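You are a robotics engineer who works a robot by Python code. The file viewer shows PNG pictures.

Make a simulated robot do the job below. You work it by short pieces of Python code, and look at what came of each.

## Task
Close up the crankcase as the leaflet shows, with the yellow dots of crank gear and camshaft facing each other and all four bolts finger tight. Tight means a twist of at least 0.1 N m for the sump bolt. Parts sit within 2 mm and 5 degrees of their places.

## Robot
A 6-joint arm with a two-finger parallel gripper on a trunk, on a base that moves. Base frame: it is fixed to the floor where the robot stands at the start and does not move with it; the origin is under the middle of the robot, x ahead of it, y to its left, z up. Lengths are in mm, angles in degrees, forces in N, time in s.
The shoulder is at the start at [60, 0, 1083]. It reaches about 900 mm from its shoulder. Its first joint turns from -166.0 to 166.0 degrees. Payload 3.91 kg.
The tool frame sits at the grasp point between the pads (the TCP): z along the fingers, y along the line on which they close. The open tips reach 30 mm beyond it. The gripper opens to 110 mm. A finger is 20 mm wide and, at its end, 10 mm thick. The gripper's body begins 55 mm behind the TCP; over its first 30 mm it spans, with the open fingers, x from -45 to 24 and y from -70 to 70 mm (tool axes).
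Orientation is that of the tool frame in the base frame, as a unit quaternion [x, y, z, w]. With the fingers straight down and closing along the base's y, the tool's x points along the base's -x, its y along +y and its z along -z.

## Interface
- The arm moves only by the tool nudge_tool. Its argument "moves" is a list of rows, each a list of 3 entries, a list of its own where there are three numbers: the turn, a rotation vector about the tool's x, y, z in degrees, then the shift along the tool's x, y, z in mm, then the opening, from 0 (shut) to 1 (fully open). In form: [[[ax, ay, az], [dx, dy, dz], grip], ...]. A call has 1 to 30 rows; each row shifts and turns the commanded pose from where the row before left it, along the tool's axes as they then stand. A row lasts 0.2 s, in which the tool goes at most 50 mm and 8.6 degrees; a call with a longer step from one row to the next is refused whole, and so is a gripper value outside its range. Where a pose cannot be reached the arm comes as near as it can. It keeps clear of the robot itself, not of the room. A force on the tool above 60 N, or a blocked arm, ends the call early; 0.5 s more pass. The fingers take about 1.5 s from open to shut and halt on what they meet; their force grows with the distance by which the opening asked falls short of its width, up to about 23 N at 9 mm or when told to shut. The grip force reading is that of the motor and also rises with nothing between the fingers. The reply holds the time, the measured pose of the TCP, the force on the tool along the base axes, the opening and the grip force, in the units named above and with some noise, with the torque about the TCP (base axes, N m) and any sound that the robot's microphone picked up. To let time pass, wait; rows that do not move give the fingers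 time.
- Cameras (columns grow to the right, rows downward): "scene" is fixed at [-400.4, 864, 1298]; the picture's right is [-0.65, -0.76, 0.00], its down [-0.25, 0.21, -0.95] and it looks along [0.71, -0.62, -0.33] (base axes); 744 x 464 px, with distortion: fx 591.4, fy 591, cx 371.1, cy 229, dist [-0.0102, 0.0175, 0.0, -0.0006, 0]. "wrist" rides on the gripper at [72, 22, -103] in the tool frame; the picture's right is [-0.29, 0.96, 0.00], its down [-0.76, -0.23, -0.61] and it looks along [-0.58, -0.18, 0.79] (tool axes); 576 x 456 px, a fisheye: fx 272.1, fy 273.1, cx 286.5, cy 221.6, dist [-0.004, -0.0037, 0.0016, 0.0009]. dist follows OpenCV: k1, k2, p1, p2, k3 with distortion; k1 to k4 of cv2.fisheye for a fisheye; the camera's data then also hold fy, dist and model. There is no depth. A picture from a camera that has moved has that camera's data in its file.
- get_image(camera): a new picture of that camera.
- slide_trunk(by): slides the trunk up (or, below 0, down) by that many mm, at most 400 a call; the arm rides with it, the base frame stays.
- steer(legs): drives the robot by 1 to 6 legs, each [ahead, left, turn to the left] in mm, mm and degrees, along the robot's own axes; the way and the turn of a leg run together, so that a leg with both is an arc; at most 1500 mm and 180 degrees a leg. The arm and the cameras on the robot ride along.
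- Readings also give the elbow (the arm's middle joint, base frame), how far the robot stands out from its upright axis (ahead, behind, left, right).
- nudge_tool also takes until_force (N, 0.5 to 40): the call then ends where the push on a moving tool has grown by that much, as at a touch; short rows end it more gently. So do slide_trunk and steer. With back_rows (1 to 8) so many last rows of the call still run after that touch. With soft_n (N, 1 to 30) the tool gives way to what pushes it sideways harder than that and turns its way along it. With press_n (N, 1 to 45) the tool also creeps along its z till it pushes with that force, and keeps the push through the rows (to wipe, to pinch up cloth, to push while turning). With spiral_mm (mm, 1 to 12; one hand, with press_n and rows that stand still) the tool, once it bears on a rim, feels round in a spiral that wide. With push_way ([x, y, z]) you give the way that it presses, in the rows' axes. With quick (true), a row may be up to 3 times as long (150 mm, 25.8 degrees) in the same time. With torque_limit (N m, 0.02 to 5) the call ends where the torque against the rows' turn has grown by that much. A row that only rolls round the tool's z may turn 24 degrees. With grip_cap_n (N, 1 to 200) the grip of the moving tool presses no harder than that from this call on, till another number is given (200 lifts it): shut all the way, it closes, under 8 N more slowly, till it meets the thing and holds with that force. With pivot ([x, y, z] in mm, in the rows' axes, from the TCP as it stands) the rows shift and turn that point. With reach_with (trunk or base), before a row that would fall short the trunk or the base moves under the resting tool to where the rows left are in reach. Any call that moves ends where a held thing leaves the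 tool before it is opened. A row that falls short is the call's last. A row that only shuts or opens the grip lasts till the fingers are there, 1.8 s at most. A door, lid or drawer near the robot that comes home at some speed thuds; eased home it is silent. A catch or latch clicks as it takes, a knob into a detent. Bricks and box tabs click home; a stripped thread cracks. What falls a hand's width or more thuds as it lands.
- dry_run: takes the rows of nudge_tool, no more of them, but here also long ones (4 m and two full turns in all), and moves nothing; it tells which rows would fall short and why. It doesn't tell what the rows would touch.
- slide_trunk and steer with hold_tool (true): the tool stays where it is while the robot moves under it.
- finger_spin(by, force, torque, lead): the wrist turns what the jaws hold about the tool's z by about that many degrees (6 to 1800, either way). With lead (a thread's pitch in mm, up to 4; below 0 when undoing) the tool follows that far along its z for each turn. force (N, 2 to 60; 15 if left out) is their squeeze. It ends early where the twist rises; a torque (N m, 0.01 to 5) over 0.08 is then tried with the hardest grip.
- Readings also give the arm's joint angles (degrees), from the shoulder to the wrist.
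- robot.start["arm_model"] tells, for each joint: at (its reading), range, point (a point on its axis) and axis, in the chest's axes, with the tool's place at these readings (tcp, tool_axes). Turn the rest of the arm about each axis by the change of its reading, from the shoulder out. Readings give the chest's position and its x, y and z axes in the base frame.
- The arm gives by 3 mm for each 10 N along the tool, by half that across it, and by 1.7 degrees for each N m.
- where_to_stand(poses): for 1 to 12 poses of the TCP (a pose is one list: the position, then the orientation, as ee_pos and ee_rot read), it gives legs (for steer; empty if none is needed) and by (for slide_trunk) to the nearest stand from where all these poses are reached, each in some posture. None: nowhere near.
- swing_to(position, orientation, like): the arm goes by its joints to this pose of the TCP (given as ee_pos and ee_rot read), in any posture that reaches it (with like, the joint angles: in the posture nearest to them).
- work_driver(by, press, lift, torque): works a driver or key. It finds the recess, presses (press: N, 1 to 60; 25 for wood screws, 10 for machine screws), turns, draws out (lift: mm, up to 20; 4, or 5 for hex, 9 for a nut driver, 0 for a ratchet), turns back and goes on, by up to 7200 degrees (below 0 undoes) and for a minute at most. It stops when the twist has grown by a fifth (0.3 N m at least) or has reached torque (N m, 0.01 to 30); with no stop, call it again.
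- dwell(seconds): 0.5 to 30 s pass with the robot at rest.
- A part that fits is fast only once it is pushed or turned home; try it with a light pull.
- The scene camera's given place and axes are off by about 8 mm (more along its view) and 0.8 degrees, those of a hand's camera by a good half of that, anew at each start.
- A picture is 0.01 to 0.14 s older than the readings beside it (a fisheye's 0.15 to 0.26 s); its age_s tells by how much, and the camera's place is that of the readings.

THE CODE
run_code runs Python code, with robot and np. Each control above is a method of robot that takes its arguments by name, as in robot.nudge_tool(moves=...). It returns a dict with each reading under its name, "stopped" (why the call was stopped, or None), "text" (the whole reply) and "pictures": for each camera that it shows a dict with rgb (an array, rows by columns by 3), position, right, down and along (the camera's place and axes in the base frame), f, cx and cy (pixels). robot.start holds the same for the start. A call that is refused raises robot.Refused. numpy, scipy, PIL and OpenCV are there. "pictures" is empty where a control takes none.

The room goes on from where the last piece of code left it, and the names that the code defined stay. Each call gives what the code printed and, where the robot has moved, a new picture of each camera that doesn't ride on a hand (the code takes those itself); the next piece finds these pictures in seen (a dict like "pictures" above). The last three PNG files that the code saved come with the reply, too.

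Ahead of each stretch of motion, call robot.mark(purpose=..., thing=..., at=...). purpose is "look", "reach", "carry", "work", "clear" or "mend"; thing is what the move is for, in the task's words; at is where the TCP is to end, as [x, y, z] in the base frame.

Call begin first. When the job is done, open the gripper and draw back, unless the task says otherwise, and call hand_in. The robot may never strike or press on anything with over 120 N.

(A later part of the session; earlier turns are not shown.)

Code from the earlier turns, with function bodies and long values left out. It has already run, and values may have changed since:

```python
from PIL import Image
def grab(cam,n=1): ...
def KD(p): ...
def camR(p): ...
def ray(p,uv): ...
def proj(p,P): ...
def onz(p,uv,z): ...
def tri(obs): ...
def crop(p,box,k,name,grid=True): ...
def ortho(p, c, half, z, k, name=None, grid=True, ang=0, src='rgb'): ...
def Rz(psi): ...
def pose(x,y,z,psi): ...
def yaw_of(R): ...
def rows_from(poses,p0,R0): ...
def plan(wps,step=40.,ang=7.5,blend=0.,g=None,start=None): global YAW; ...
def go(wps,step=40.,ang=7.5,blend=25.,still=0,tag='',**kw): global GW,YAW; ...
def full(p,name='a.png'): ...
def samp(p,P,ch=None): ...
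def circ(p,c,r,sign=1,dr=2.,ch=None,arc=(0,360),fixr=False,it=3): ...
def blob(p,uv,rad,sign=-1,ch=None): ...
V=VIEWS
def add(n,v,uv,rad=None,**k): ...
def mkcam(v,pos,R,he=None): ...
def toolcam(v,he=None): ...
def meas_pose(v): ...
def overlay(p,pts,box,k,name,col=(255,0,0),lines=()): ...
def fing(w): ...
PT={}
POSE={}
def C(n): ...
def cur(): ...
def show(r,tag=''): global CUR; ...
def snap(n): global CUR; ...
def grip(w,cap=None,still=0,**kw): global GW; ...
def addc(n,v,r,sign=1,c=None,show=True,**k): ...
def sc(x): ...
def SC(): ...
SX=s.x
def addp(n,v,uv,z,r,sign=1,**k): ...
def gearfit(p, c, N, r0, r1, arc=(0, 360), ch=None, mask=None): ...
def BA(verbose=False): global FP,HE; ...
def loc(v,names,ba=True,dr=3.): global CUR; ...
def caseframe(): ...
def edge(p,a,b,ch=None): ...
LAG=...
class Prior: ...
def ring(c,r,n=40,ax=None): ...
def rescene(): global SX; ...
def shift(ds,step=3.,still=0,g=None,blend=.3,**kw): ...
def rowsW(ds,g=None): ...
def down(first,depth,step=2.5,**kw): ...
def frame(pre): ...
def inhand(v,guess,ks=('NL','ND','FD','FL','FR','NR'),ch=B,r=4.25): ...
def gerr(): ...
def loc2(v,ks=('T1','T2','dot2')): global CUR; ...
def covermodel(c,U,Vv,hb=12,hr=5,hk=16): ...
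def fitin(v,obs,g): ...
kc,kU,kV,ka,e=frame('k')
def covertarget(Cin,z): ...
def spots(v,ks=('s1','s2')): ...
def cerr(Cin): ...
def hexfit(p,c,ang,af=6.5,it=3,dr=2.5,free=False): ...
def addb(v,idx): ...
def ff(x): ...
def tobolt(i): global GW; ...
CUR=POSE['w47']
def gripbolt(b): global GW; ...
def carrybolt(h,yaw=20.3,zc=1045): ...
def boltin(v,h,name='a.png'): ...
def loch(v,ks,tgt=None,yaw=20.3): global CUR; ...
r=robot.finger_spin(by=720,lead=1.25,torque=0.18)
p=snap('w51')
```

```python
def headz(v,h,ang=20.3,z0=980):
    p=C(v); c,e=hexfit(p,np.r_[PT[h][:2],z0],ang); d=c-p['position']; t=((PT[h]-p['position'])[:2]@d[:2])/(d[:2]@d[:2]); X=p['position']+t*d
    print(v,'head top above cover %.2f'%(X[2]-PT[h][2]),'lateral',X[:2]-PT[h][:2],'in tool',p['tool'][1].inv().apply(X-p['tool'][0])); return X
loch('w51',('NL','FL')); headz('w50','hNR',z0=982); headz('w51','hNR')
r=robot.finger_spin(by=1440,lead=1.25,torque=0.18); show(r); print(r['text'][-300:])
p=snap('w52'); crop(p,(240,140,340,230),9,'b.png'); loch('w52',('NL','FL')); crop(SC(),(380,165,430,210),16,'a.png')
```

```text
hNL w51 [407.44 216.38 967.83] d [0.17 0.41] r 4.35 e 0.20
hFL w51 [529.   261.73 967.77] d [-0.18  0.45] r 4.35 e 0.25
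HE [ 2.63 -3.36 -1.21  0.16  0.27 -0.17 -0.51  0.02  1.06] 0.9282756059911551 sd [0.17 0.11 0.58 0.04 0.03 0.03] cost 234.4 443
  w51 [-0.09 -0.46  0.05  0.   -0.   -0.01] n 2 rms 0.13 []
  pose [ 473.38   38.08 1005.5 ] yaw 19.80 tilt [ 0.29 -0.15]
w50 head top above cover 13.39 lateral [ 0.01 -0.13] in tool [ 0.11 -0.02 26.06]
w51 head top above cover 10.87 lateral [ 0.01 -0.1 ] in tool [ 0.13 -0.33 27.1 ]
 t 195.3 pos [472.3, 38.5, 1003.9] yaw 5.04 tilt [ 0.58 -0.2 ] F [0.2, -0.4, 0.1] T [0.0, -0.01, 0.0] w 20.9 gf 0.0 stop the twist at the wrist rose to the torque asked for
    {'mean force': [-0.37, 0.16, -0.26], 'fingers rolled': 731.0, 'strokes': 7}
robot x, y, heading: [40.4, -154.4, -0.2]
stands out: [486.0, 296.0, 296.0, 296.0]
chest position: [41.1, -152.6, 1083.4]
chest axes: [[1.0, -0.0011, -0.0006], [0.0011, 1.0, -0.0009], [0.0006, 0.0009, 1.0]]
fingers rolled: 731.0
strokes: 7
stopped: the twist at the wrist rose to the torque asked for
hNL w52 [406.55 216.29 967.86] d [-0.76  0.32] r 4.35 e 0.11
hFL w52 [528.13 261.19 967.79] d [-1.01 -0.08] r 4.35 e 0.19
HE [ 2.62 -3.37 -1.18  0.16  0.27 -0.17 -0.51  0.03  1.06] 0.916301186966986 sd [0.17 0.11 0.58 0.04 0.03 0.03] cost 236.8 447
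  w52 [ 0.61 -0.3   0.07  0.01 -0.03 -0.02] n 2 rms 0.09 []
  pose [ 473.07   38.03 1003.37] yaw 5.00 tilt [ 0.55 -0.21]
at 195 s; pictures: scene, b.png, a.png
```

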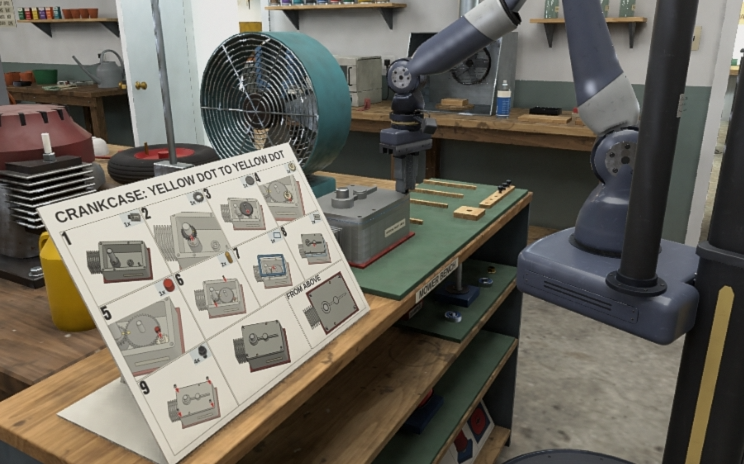

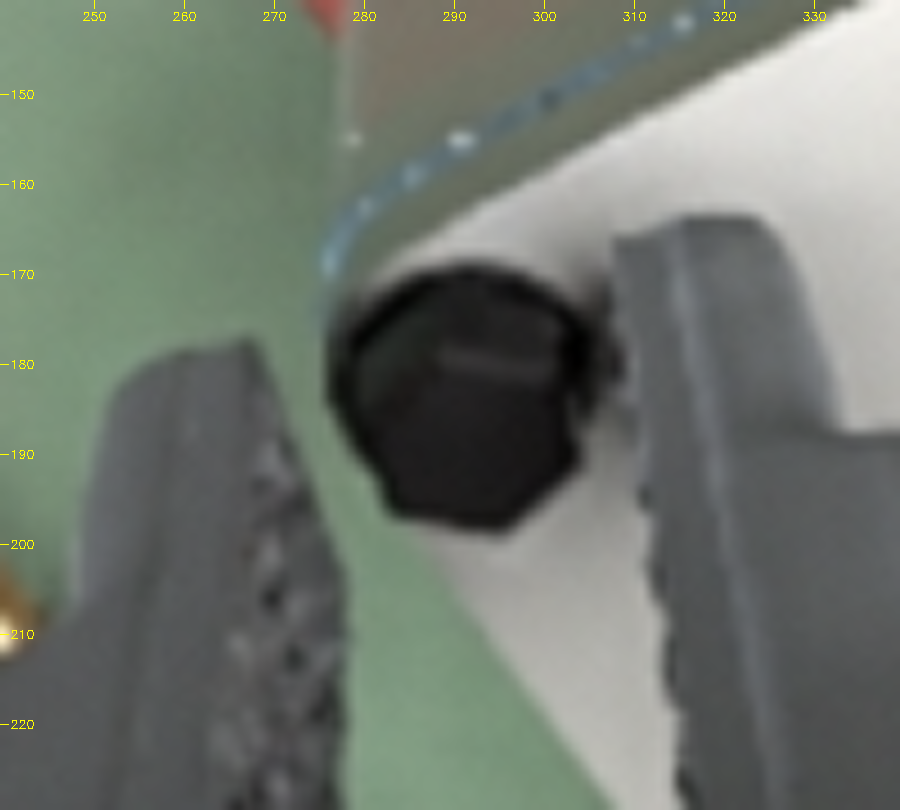

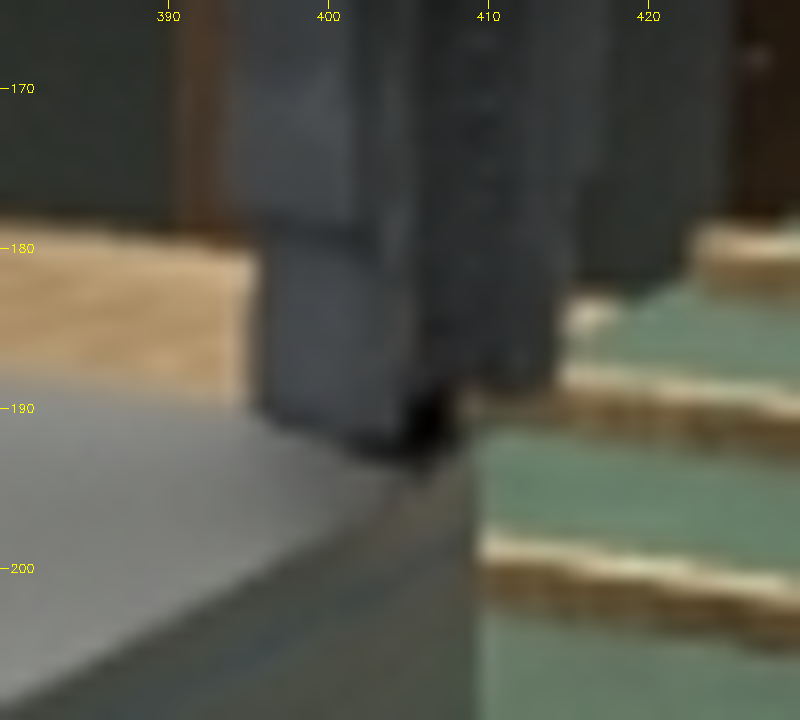

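```python
headz('w52','hNR',ang=8,z0=976)
q=onz(sc(SX),(370.5,310),862); print('leaflet edge u',(q-kc)@kU)
YAW=5.; GW=21.
def fetch(i,va,vb,others):
    global CUR
    p0,R0=cur(); t=PT['b%d'%i]
    robot.mark(purpose='reach',thing='sump bolt',at=[float(t[0]),float(t[1]),923])
    go([(p0+[0,0,10],R0),((p0[0],p0[1],ZC),20.3,23),((t[0],t[1],1010),20.3,24),((t[0],t[1]+.4,940),20.3,24)],blend=20,still=2)
    snap(va); LAG[va]=(0,0,-1,0); addb(va,[i]+others); addc('r1',va,4.2,dr=2.5); addc('r2',va,4.2,dr=2.5); BA(); CUR=POSE[va]
    tobolt(i)
    p=snap(vb); addb(vb,[i]+others); addc('r1',vb,4.2,dr=2.5); addc('r2',vb,4.2,dr=2.5); BA(); CUR=POSE[vb]
    b=CUR[1].inv().apply(PT['b%d'%i]-CUR[0]); print('bolt in tool',b); crop(p,(230,140,350,240),8,'a.png'); return b
ZC=1030
b=fetch(1,'w53','w54',[3])
```

```text
w52 head top above cover 8.21 lateral [-0.04 -0.26] in tool [-0.07 -0.43 27.65]
leaflet edge u -234.95724329738673
 t 199.6 pos [542.1, -370.3, 939.2] yaw 20.39 tilt [0.09 0.13] F [-0.9, 0.1, -0.7] T [0.05, 0.01, 0.0] w 23.9 gf 0.0 stop None
    {'mean force': [-0.09, -0.15, -0.08]}
b1 w53 [-0.85 -0.51] [-0.09 -0.09  0.09]
b3 w53 [-1.03 -0.54] [-0.06 -0.06  0.06]
r1 w53 [ 502.21 -271.32  881.09] d [-0.82 -0.8 ] r 4.24 e 0.08
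r2 w53 [ 514.75 -304.91  880.92] d [-0.76 -0.66] r 4.29 e 0.08
HE [ 2.62 -3.36 -1.18  0.16  0.26 -0.16 -0.51  0.03  1.06] 0.9183541960081797 sd [0.17 0.11 0.58 0.04 0.03 0.03] cost 239.5 455
  w53 [ 0.53  0.37  0.56  0.   -0.01 -0.  ] n 4 rms 0.09 []
  pose [ 542.21 -370.05  939.48] yaw 20.29 tilt [0.11 0.1 ]
 t 200.7 pos [539.5, -372.6, 922.2] yaw 20.39 tilt [0.09 0.13] F [0.3, -0.3, -0.3] T [-0.01, -0.01, -0.01] w 23.9 gf 0.1 stop None
    {'mean force': [0.07, 0.01, 0.28]}
b1 w54 [-1.05 -1.21] [-0.03 -0.03  0.03]
b3 w54 [-1.2  -1.24] [-0.1 -0.1  0.1]
r1 w54 [ 501.79 -271.82  881.04] d [-1.15 -1.29] r 4.20 e 0.01
r2 w54 [ 514.33 -305.5   880.89] d [-1.14 -1.22] r 4.26 e 0.02
HE [ 2.6  -3.34 -1.19  0.17  0.26 -0.16 -0.52  0.03  1.06] 0.9210548299523209 sd [0.17 0.11 0.58 0.04 0.03 0.03] cost 246.8 463
  w54 [ 0.88  0.94  0.17  0.01 -0.01 -0.01] n 4 rms 0.10 []
  pose [ 540.6  -371.68  922.04] yaw 20.32 tilt [0.2  0.12]
bolt in tool [ 0.63 -0.17 24.3 ]
at 201 s; pictures: scene, a.png
```

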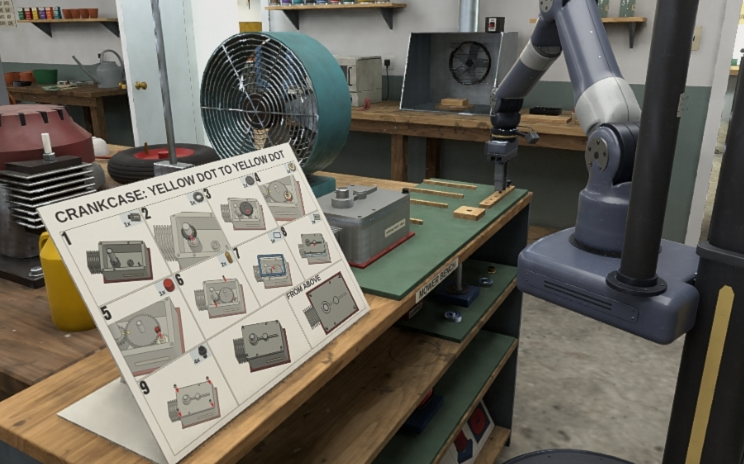

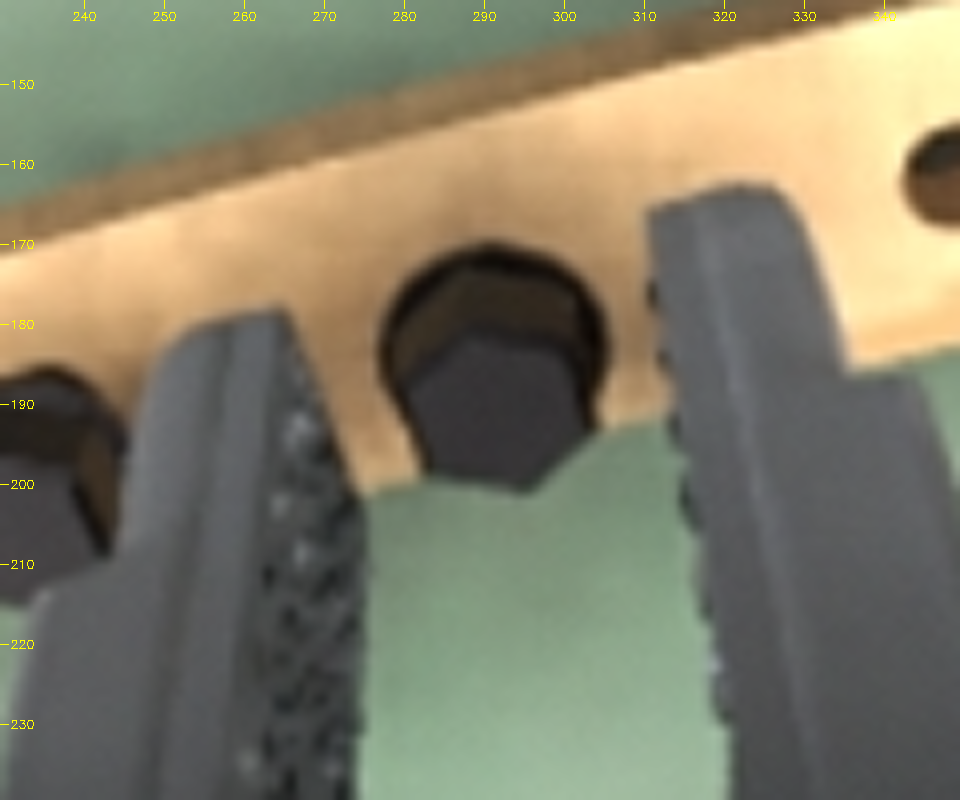

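```python
grip(0)
carrybolt('hFL',zc=1050)
p=snap('w55'); full(p,'b.png'); LAG['w55']=(0,0,-1,0)
addc('T1','w55',11.2,-1,dr=1.5,fixr=True); loch('w55',('FR',),'FL'); err=boltin('w55','hFL')
```

```text
grip t 201.5 pos [539.9, -371.1, 922.2] yaw 20.39 tilt [0.11 0.02] F [-0.6, -0.4, -0.4] T [0.0, 0.01, -0.04] w 12.1 gf 22.8 stop None
    {'mean force': [-0.02, 0.05, -0.04]}
 t 206.8 pos [528.9, 260.9, 1027.0] yaw 20.39 tilt [0.11 0.02] F [0.5, -0.6, 0.1] T [-0.03, 0.03, -0.02] w 12.1 gf 23.4 stop None
    {'mean force': [-0.06, -0.16, -0.45]}
T1 w55 [ 484.38  195.58 1003.6 ] d [ 0.22 -0.78] r 11.20 e 0.15
hFR w55 [595.79  82.17 967.43] d [ 0.43 -0.76] r 4.35 e 0.20
hFL w55 [529.71 260.41 967.72] d [ 0.54 -0.87] r 4.35 e 0.08
HE [ 2.56 -3.34 -1.15  0.17  0.25 -0.15 -0.52  0.03  1.05] 0.891921976895213 sd [0.16 0.11 0.58 0.04 0.03 0.03] cost 251.8 471
  w55 [-0.27  0.68 -0.11 -0.01  0.02  0.01] n 3 rms 0.14 []
  pose [ 529.12  260.25 1026.42] yaw 20.33 tilt [0.09 0.04]
head [-0.33 -0.08 24.4 ] [-0.06  0.06 -0.06] flange (array([ 1.69, -0.5 , 33.  ]), 8.25, 0.17049990784790658)
tip err [-1.46 -1.83  7.64]
at 207 s; pictures: scene, b.png, a.png
```

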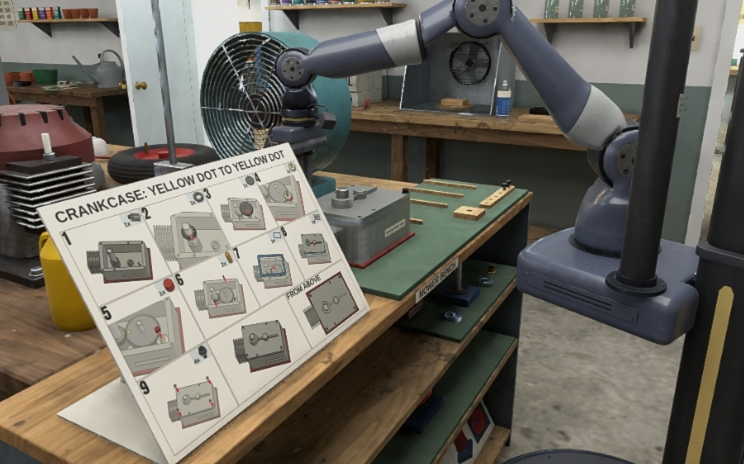

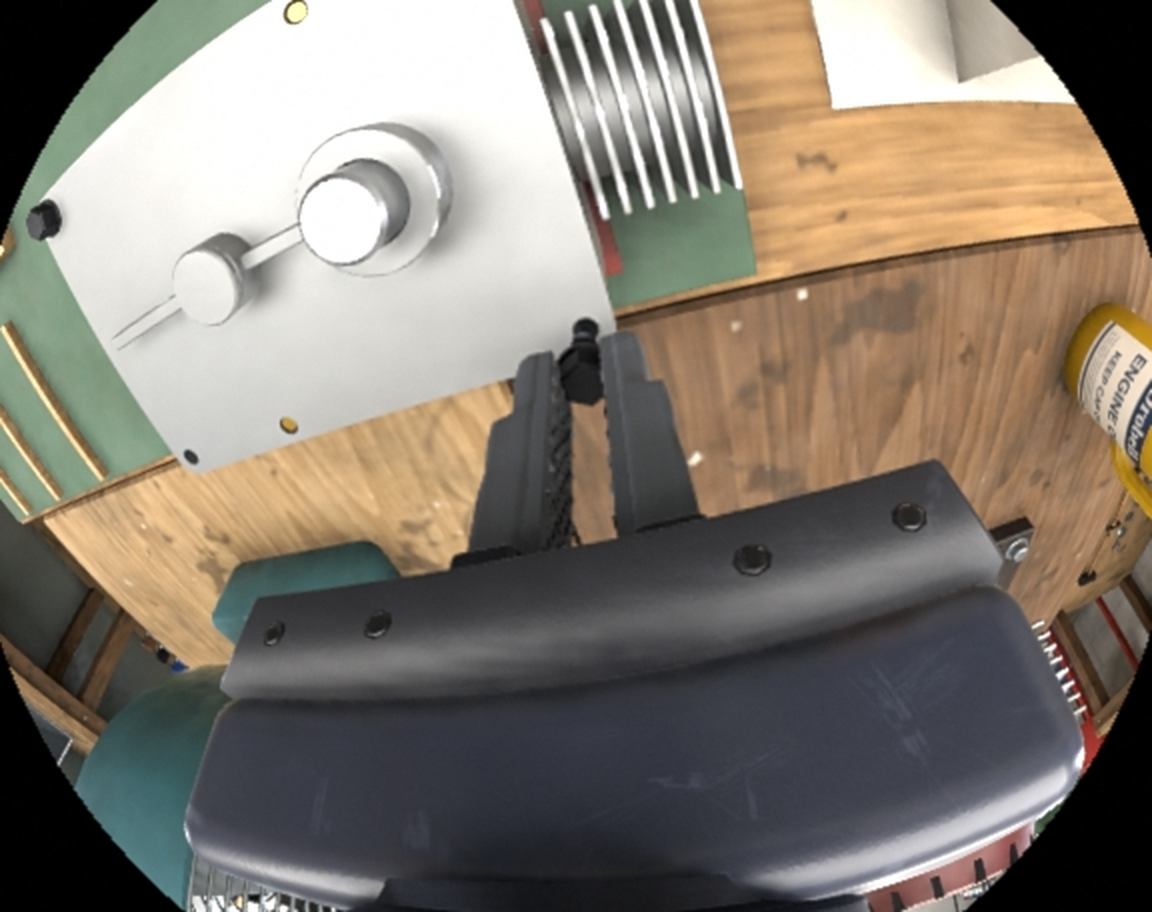

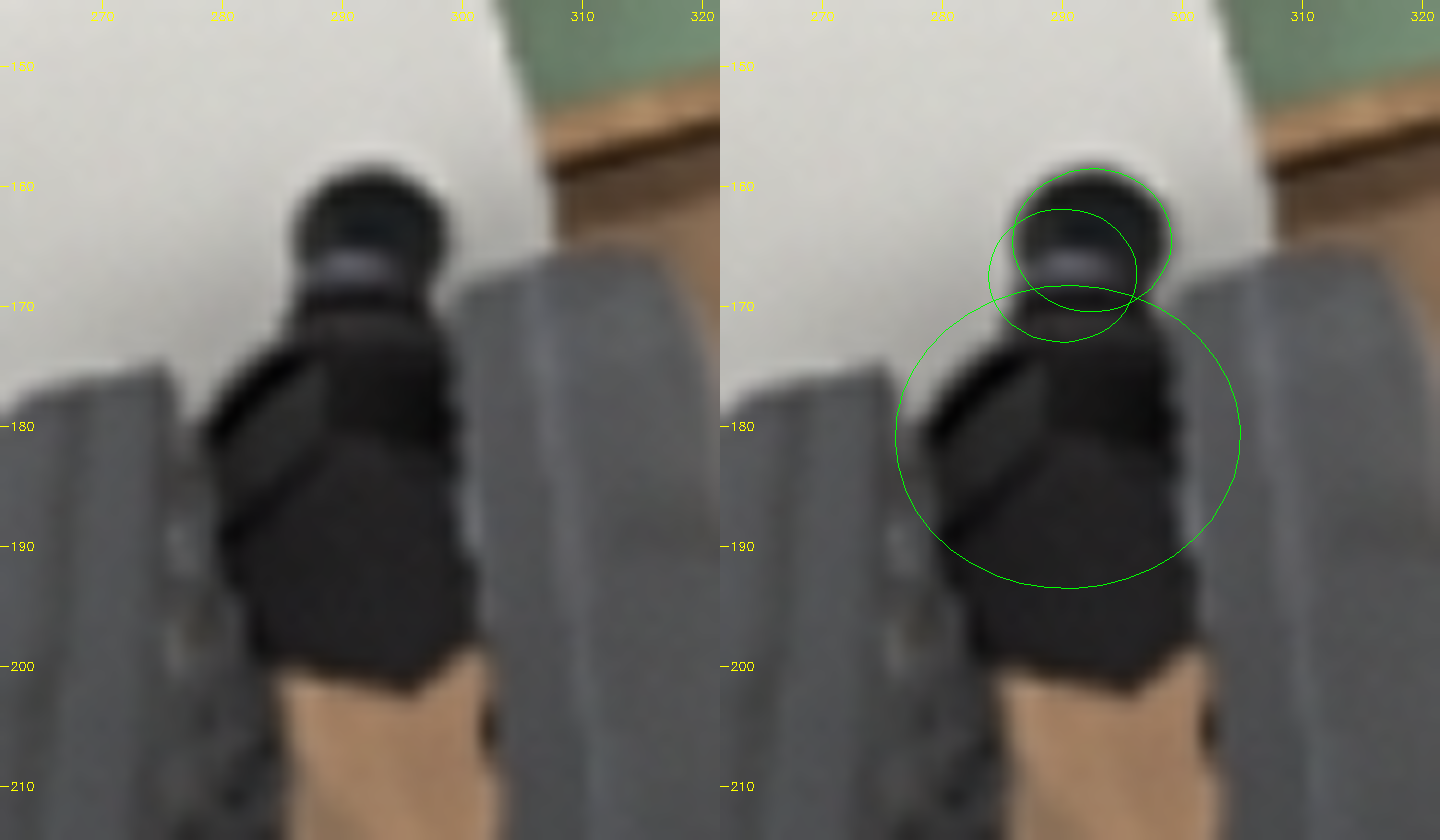

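```python
def tiperr(v,h,zh):
    c,e=hexfit(toolcam(V[v]),(0,-.2,zh),0,dr=2); err=CUR[0]+CUR[1].apply([c[0],-.15,zh+26.3])-PT[h]; print('head',c,'tip err',err); return err
def mouth(e):
    d=-(e[2]-2); show(robot.nudge_tool(moves=rowsW([(-e[0],-e[1],d*.6),(0,0,d*.4),(0,0,0),(0,0,0)])))
e=tiperr('w55','hFL',24.3); mouth(e)
p=snap('w56'); addc('T1','w56',11.2,-1,dr=1.5,fixr=True); loch('w56',('FR',),'FL'); e=tiperr('w56','hFL',24.3); crop(p,(262,145,322,215),12,'a.png')
```

```text
head [-0.28 -0.06 24.3 ] tip err [ 0.31 -0.91  8.04]
 t 207.7 pos [526.6, 260.1, 1019.3] yaw 20.39 tilt [0.11 0.02] F [0.2, 0.4, -0.5] T [-0.02, -0.05, 0.04] w 12.1 gf 23.2 stop None
    {'mean force': [-0.01, -0.43, -0.14]}
T1 w56 [ 483.25  196.44 1003.59] d [-0.92  0.13] r 11.20 e 0.21
hFR w56 [594.37  82.91 967.46] d [-0.97 -0.07] r 4.35 e 0.11
hFL w56 [528.37 260.62 967.79] d [-0.84 -0.53] r 4.35 e 0.09
HE [ 2.54 -3.36 -1.1   0.17  0.26 -0.16 -0.52  0.03  1.04] 0.8561717672445507 sd [0.16 0.11 0.58 0.04 0.03 0.03] cost 258.2 477
  w56 [0.6  0.23 0.52 0.03 0.04 0.04] n 3 rms 0.17 []
  pose [ 527.68  259.79 1019.91] yaw 20.33 tilt [0.13 0.03]
head [-0.25 -0.06 24.3 ] tip err [-1.08 -1.27  1.52]
at 208 s; pictures: scene, a.png
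```

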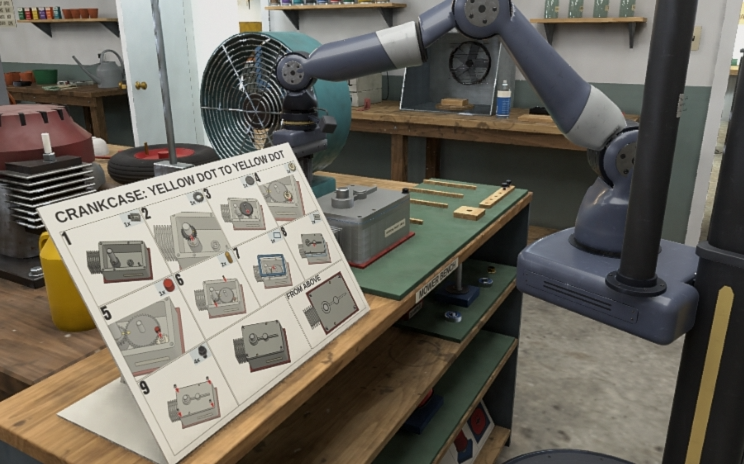

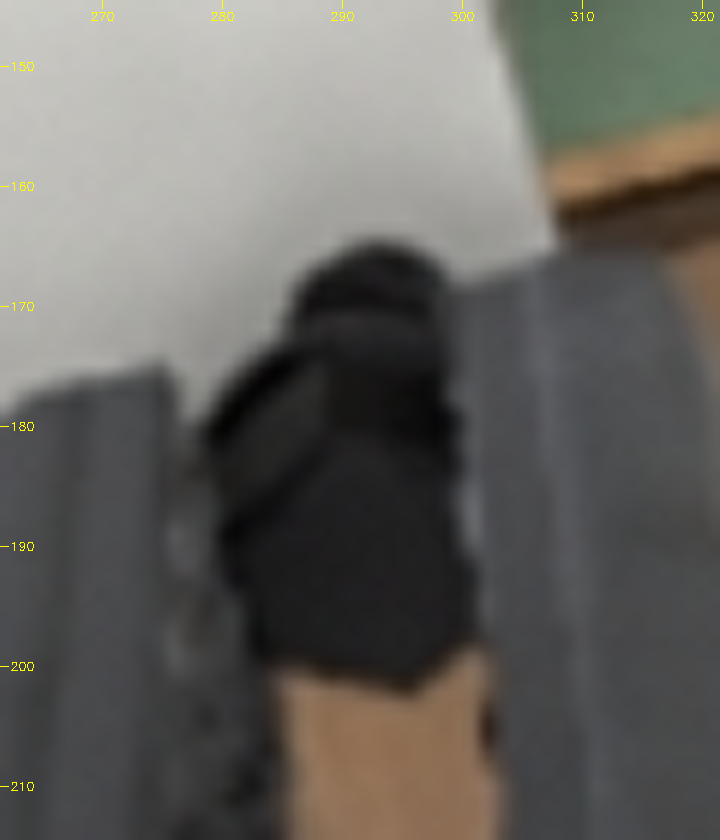

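```python
r=down((1.05,1.2,0),19,step=2.5,until_force=4)
p=snap('w57'); addc('T1','w57',11.2,-1,dr=1.5,fixr=True); loch('w57',('FR',)); e=tiperr('w57','hFL',24.3); crop(p,(262,145,322,215),12,'a.png')
```

```text
t 209.9 pos [528.2, 261.3, 1005.0] yaw 20.39 tilt [0.11 0.02] F [-0.1, -1.0, 0.0] T [-0.01, 0.0, 0.0] w 12.1 gf 23.1 stop stopped in row 9: the force on the tool changed by as much as was asked; the commanded pose now lies on the row's line, as far along as the tool got
    {'stopped in row 9': "the force on the tool changed by as much as was asked; the commanded pose now lies on the row's line, as far along as the tool got"}
T1 w57 [ 483.15  197.24 1003.49] d [-1.    0.94] r 11.20 e 0.29
hFR w57 [593.79  84.36 967.45] d [-1.51  1.38] r 4.35 e 0.19
HE [ 2.55 -3.38 -1.09  0.17  0.26 -0.17 -0.52  0.03  1.05] 0.8508996620038397 sd [0.16 0.11 0.58 0.03 0.02 0.03] cost 262.4 481
  w57 [ 0.71 -0.53  0.57 -0.02  0.    0.02] n 2 rms 0.04 []
  pose [ 529.05  260.77 1005.43] yaw 20.34 tilt [ 0.14 -0.01]
head [-0.18 -0.06 24.3 ] tip err [  0.29  -0.38 -12.9 ]
at 210 s; pictures: scene, a.png
```

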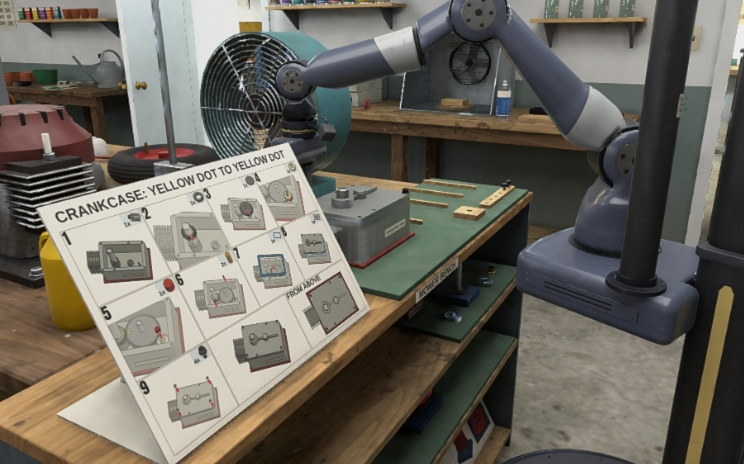

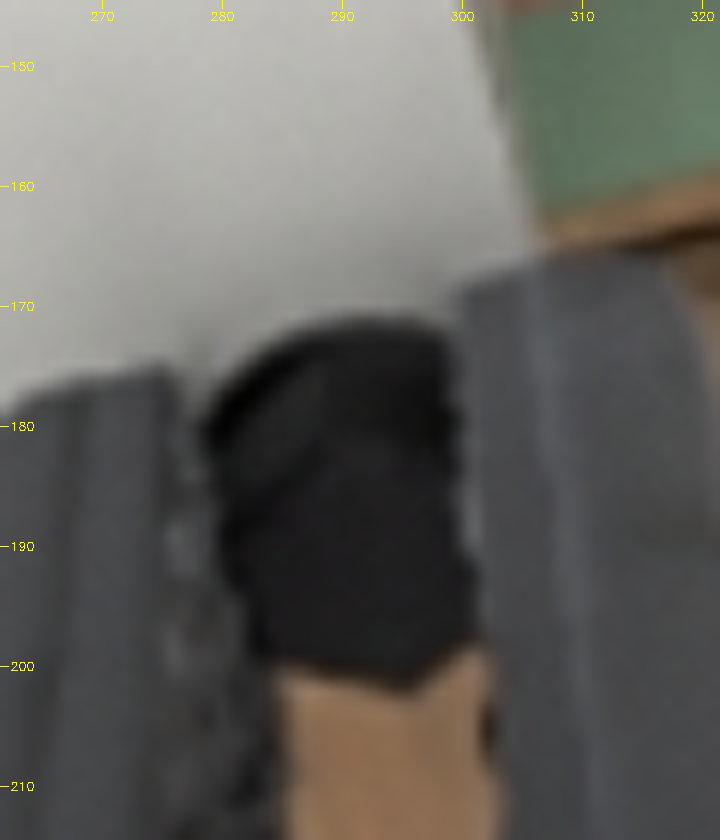

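```python
robot.mark(purpose='work',thing='sump bolt',at=[529.1,261,1000.5])
r=show(robot.finger_spin(by=1800,lead=1.25,torque=0.18))
p=snap('w58'); addc('T1','w58',11.2,-1,dr=1.5,fixr=True); loch('w58',('FR',)); full(p); headz('w57','hFL'); headz('w58','hFL',ang=yaw_of(CUR[1])+3,z0=976)
```

```text
t 273.2 pos [529.6, 262.6, 1002.7] yaw 67.16 tilt [-0.57 -0.38] F [-0.2, 0.2, 0.4] T [-0.04, 0.0, -0.01] w 21.1 gf 0.0 stop the twist at the wrist rose to the torque asked for
    {'mean force': [-0.29, -0.47, 0.05], 'fingers rolled': 1449.0, 'strokes': 12}
T1 w58 [ 483.65  197.15 1003.42] d [-0.46  0.83] r 11.20 e 0.10
hFR w58 [595.26  83.98 967.38] d [-0.04  0.98] r 4.35 e 0.10
HE [ 2.6  -3.38 -1.15  0.17  0.27 -0.17 -0.51  0.03  1.05] 0.8999613515473949 sd [0.15 0.11 0.57 0.03 0.02 0.02] cost 267.6 485
  w58 [ 0.45 -0.8  -0.12 -0.01  0.02 -0.06] n 2 rms 0.14 []
  pose [ 529.72  261.35 1002.63] yaw 67.09 tilt [-0.49 -0.49]
w57 head top above cover 13.83 lateral [ 0.03 -0.31] in tool [-0.01 -0.03 23.84]
w58 head top above cover 8.78 lateral [ 0.42 -0.32] in tool [ 0.28 -0.12 26.08]
at 273 s; pictures: scene, a.png
```

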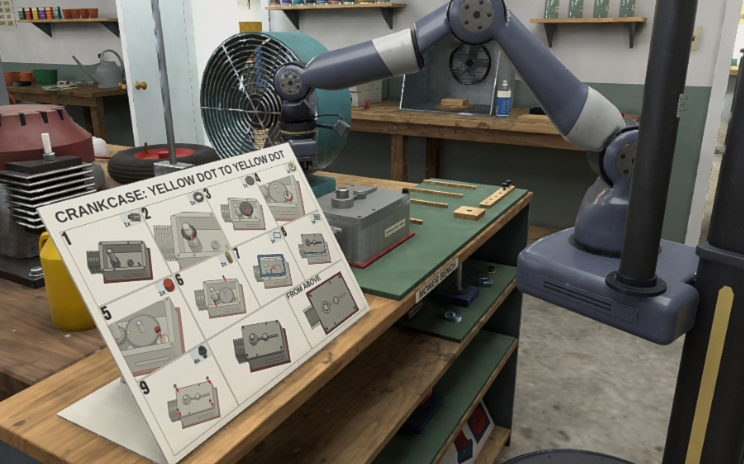

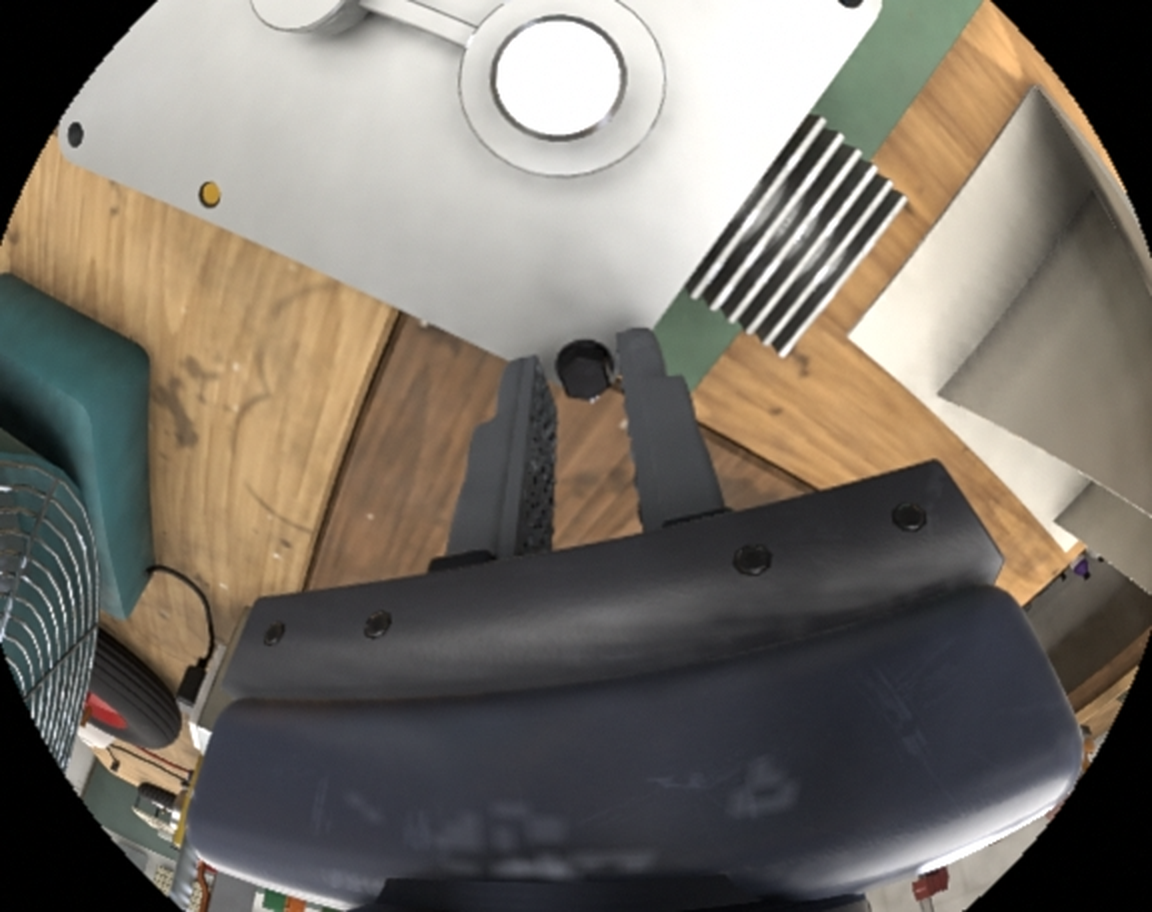

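```python
def fanlines(x,dep=115):
    n=np.array([np.cos(x[4]),np.sin(x[4]),0]); a=np.linspace(0,2*np.pi,90); R_=x[:3]+x[3]*(np.outer(np.cos(a),[-n[1],n[0],0])+np.outer(np.sin(a),[0,0,1])); return [R_,R_+dep*n]
FX=np.array([874.77,154.21,1109.2,180.6,-1.2277])
L=fanlines(FX)
ims=[overlay(C(v),[],bx,3,None,lines=L) for v,bx in (('w58',(0,180,130,420)),('w43',(446,150,576,390)),('w10',(20,216,150,456)),('w2',(446,200,576,440)))]
Image.fromarray(np.hstack(ims)).save('a.png'); overlay(SC(),[],(180,10,380,200),5,'b.png',lines=L)
```

```text
at 273 s; pictures: a.png, b.png
```

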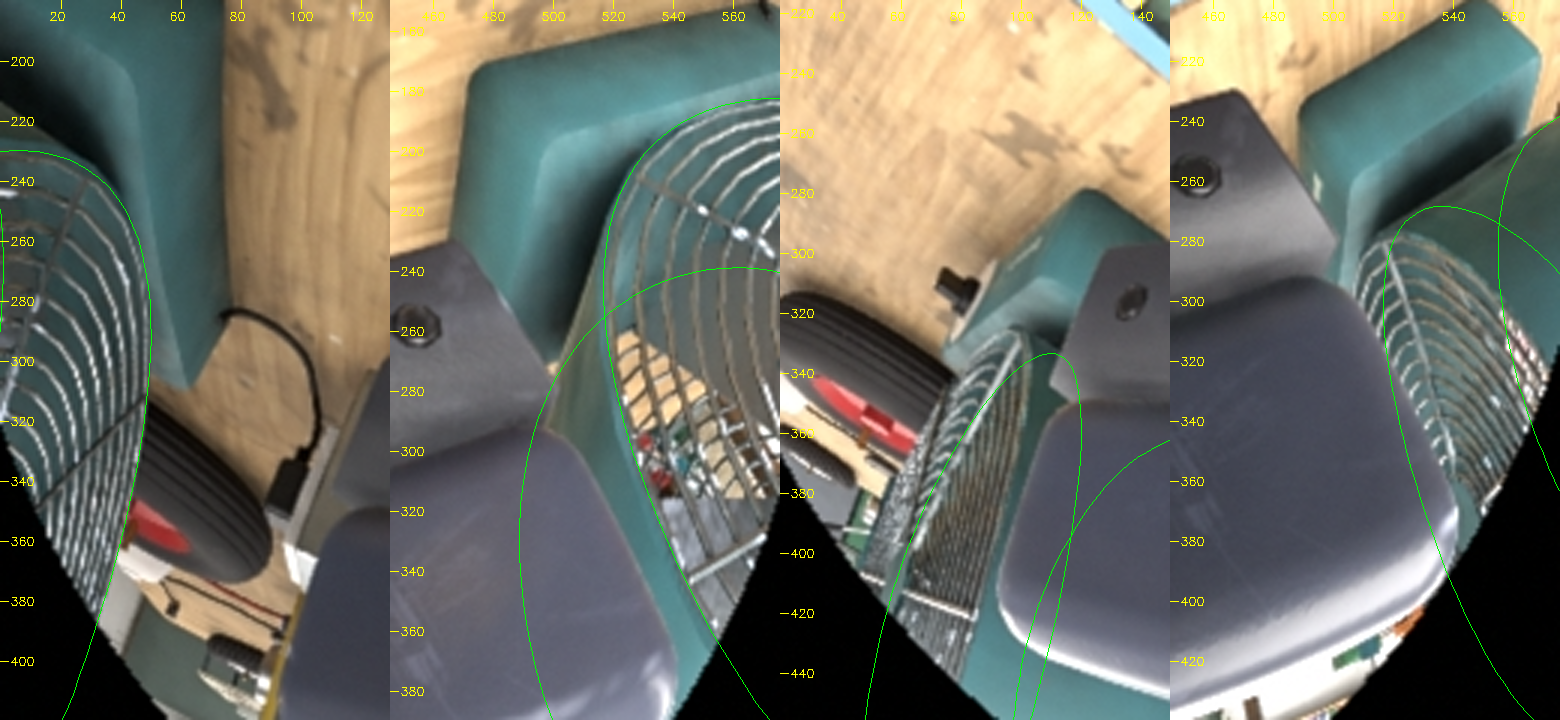

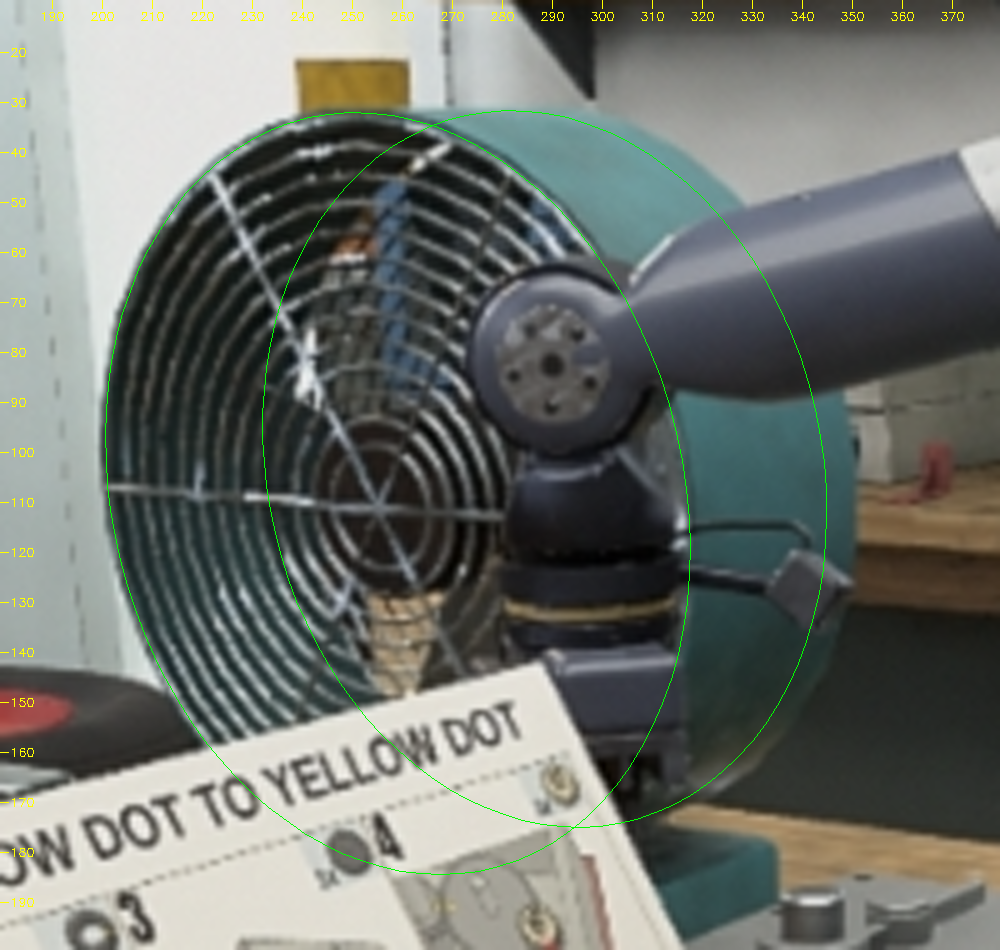

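```python
YAW=67.; GW=21.; ZC=1045
b=fetch(2,'w59','w60',[])
```

```text
t 279.5 pos [551.7, -405.9, 936.0] yaw 20.39 tilt [0.21 0.15] F [0.2, 0.1, 0.2] T [0.04, -0.02, 0.01] w 24.0 gf 0.1 stop None
    {'mean force': [-0.12, 0.11, -0.08]}
b2 w59 [-0.5   0.36] [-0.01 -0.01  0.01]
r1 w59 [ 502.93 -270.81  880.83] d [ 0.07 -0.23] r 4.15 e 0.07
r2 w59 [ 515.44 -304.3   880.67] d [0.04 0.06] r 4.16 e 0.07
HE [ 2.6  -3.39 -1.15  0.17  0.27 -0.17 -0.51  0.03  1.05] 0.8978969301987877 sd [0.15 0.11 0.57 0.03 0.02 0.02] cost 269.6 491
  w59 [-0.09 -0.36  0.78 -0.02  0.    0.03] n 3 rms 0.13 []
  pose [ 551.16 -406.66  936.91] yaw 20.31 tilt [0.19 0.24]
 t 280.4 pos [552.5, -403.2, 924.7] yaw 20.39 tilt [0.21 0.15] F [-0.7, 0.7, -0.3] T [0.0, -0.03, -0.02] w 24.0 gf 0.0 stop None
    {'mean force': [-0.18, 0.11, -0.51]}
b2 w60 [-0.07 -0.02] [ 0.02  0.02 -0.02]
r1 w60 [ 502.59 -269.83  880.89] d [-0.29  0.73] r 4.29 e 0.08
r2 w60 [ 515.24 -303.7   880.77] d [-0.18  0.62] r 4.28 e 0.07
HE [ 2.6  -3.38 -1.15  0.17  0.27 -0.17 -0.51  0.03  1.05] 0.8978592789551474 sd [0.15 0.11 0.57 0.03 0.02 0.02] cost 271.4 497
  w60 [ 0.32 -0.08 -0.45 -0.02 -0.01 -0.  ] n 3 rms 0.10 []
  pose [ 552.81 -403.39  923.1 ] yaw 20.35 tilt [0.3  0.21]
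bolt in tool [ 1.   -2.04 25.31]
at 280 s; pictures: scene, a.png
```

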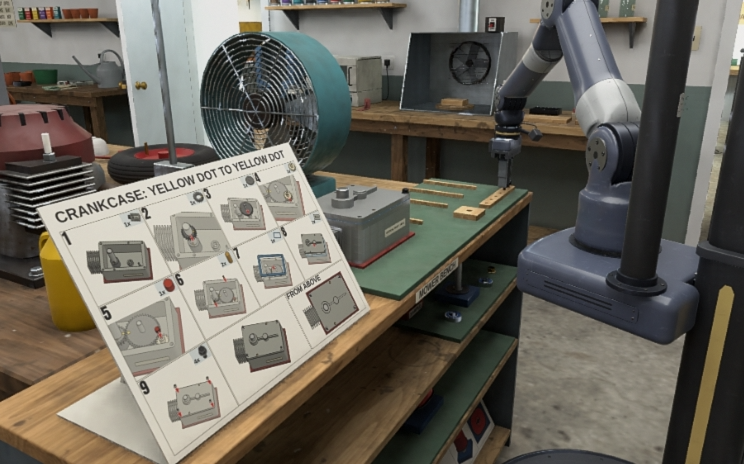

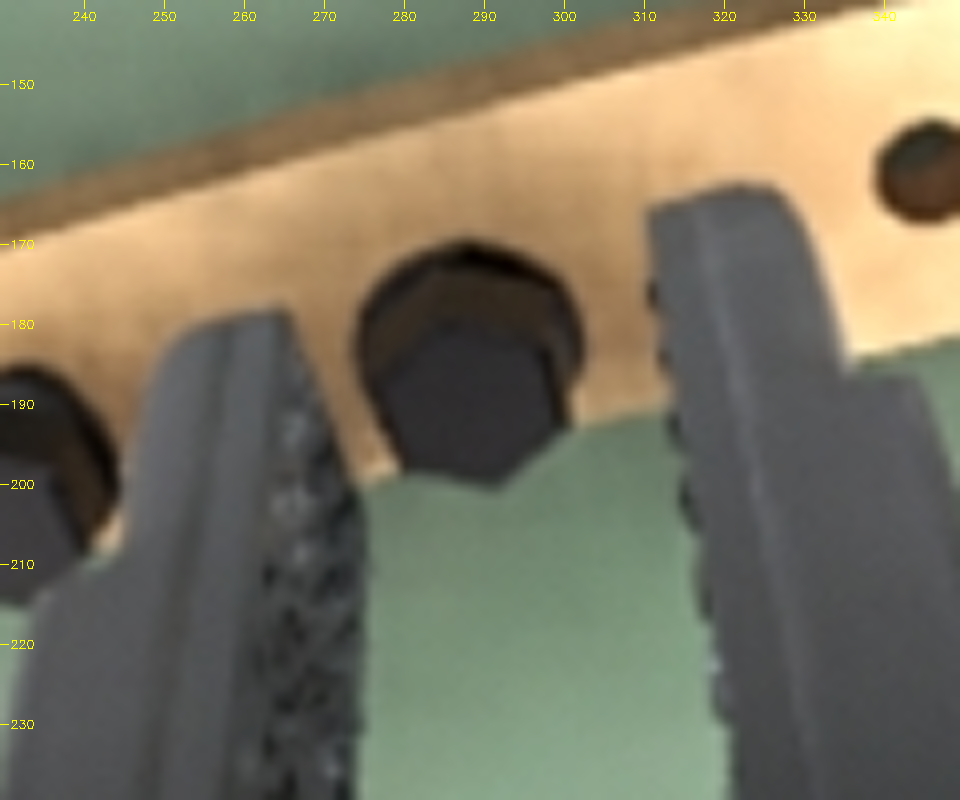

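```python
gripbolt([.7,-1.5,25.2])
p=snap('w61'); addb('w61',[3]); addc('r1','w61',4.2,dr=2.5); addc('r2','w61',4.2,dr=2.5); BA(); CUR=POSE['w61']; zh=CUR[0][2]-PT['b2'][2]; print(zh)
carrybolt('hFR',zc=1045)
p=snap('w62'); full(p,'b.png'); LAG['w62']=(0,0,-1,0)
addc('T1','w62',11.2,-1,dr=1.5,fixr=True); loch('w62',('FL',),'FR'); e=tiperr('w62','hFR',zh); crop(p,(262,145,322,215),12,'a.png')
```

```text
t 281.1 pos [552.2, -404.7, 922.5] yaw 20.39 tilt [0.21 0.15] F [0.4, 1.0, -0.6] T [0.0, -0.01, 0.02] w 12.2 gf 23.0 stop None
b3 w61 [-0.48 -0.15] [ 0.03  0.03 -0.03]
r1 w61 [ 502.03 -270.83  880.99] d [-0.81 -0.3 ] r 4.23 e 0.08
r2 w61 [ 514.59 -304.43  880.88] d [-0.8  -0.13] r 4.27 e 0.07
HE [ 2.59 -3.37 -1.15  0.17  0.26 -0.17 -0.51  0.03  1.05] 0.897681885905759 sd [0.15 0.11 0.57 0.03 0.02 0.02] cost 273.9 503
  w61 [ 0.59  0.08  0.02  0.02 -0.   -0.04] n 3 rms 0.11 []
  pose [ 552.86 -404.33  922.41] yaw 20.34 tilt [0.24 0.23]
24.632124574785053
 t 285.8 pos [595.5, 83.5, 1023.9] yaw 20.28 tilt [-0.07 -0.25] F [-0.5, -0.2, 0.5] T [0.01, 0.0, 0.01] w 12.1 gf 23.0 stop None
    {'mean force': [0.03, -0.01, -0.42]}
T1 w62 [ 484.56  195.16 1003.48] d [ 0.5 -1.2] r 11.20 e 0.34
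hFL w62 [533.16 259.87 967.78] d [ 4.07 -1.25] r 4.35 e 1.64
hFR w62 [595.09  82.9  967.44] d [-0.25 -0.16] r 4.35 e 0.08
HE [ 2.58 -3.38 -1.16  0.17  0.26 -0.16 -0.51  0.03  1.06] 0.902456878277345 sd [0.15 0.11 0.57 0.03 0.02 0.02] cost 342.5 509
  w62 [-0.26  0.18  1.16  0.02  0.02  0.04] n 3 rms 2.55 [('hFL', 4.4)]
  pose [ 595.32   82.53 1024.42] yaw 20.32 tilt [-0.08 -0.22]
head [ 0.73 -0.03 24.63] tip err [-0.69 -1.18  5.98]
at 286 s; pictures: scene, b.png, a.png
```

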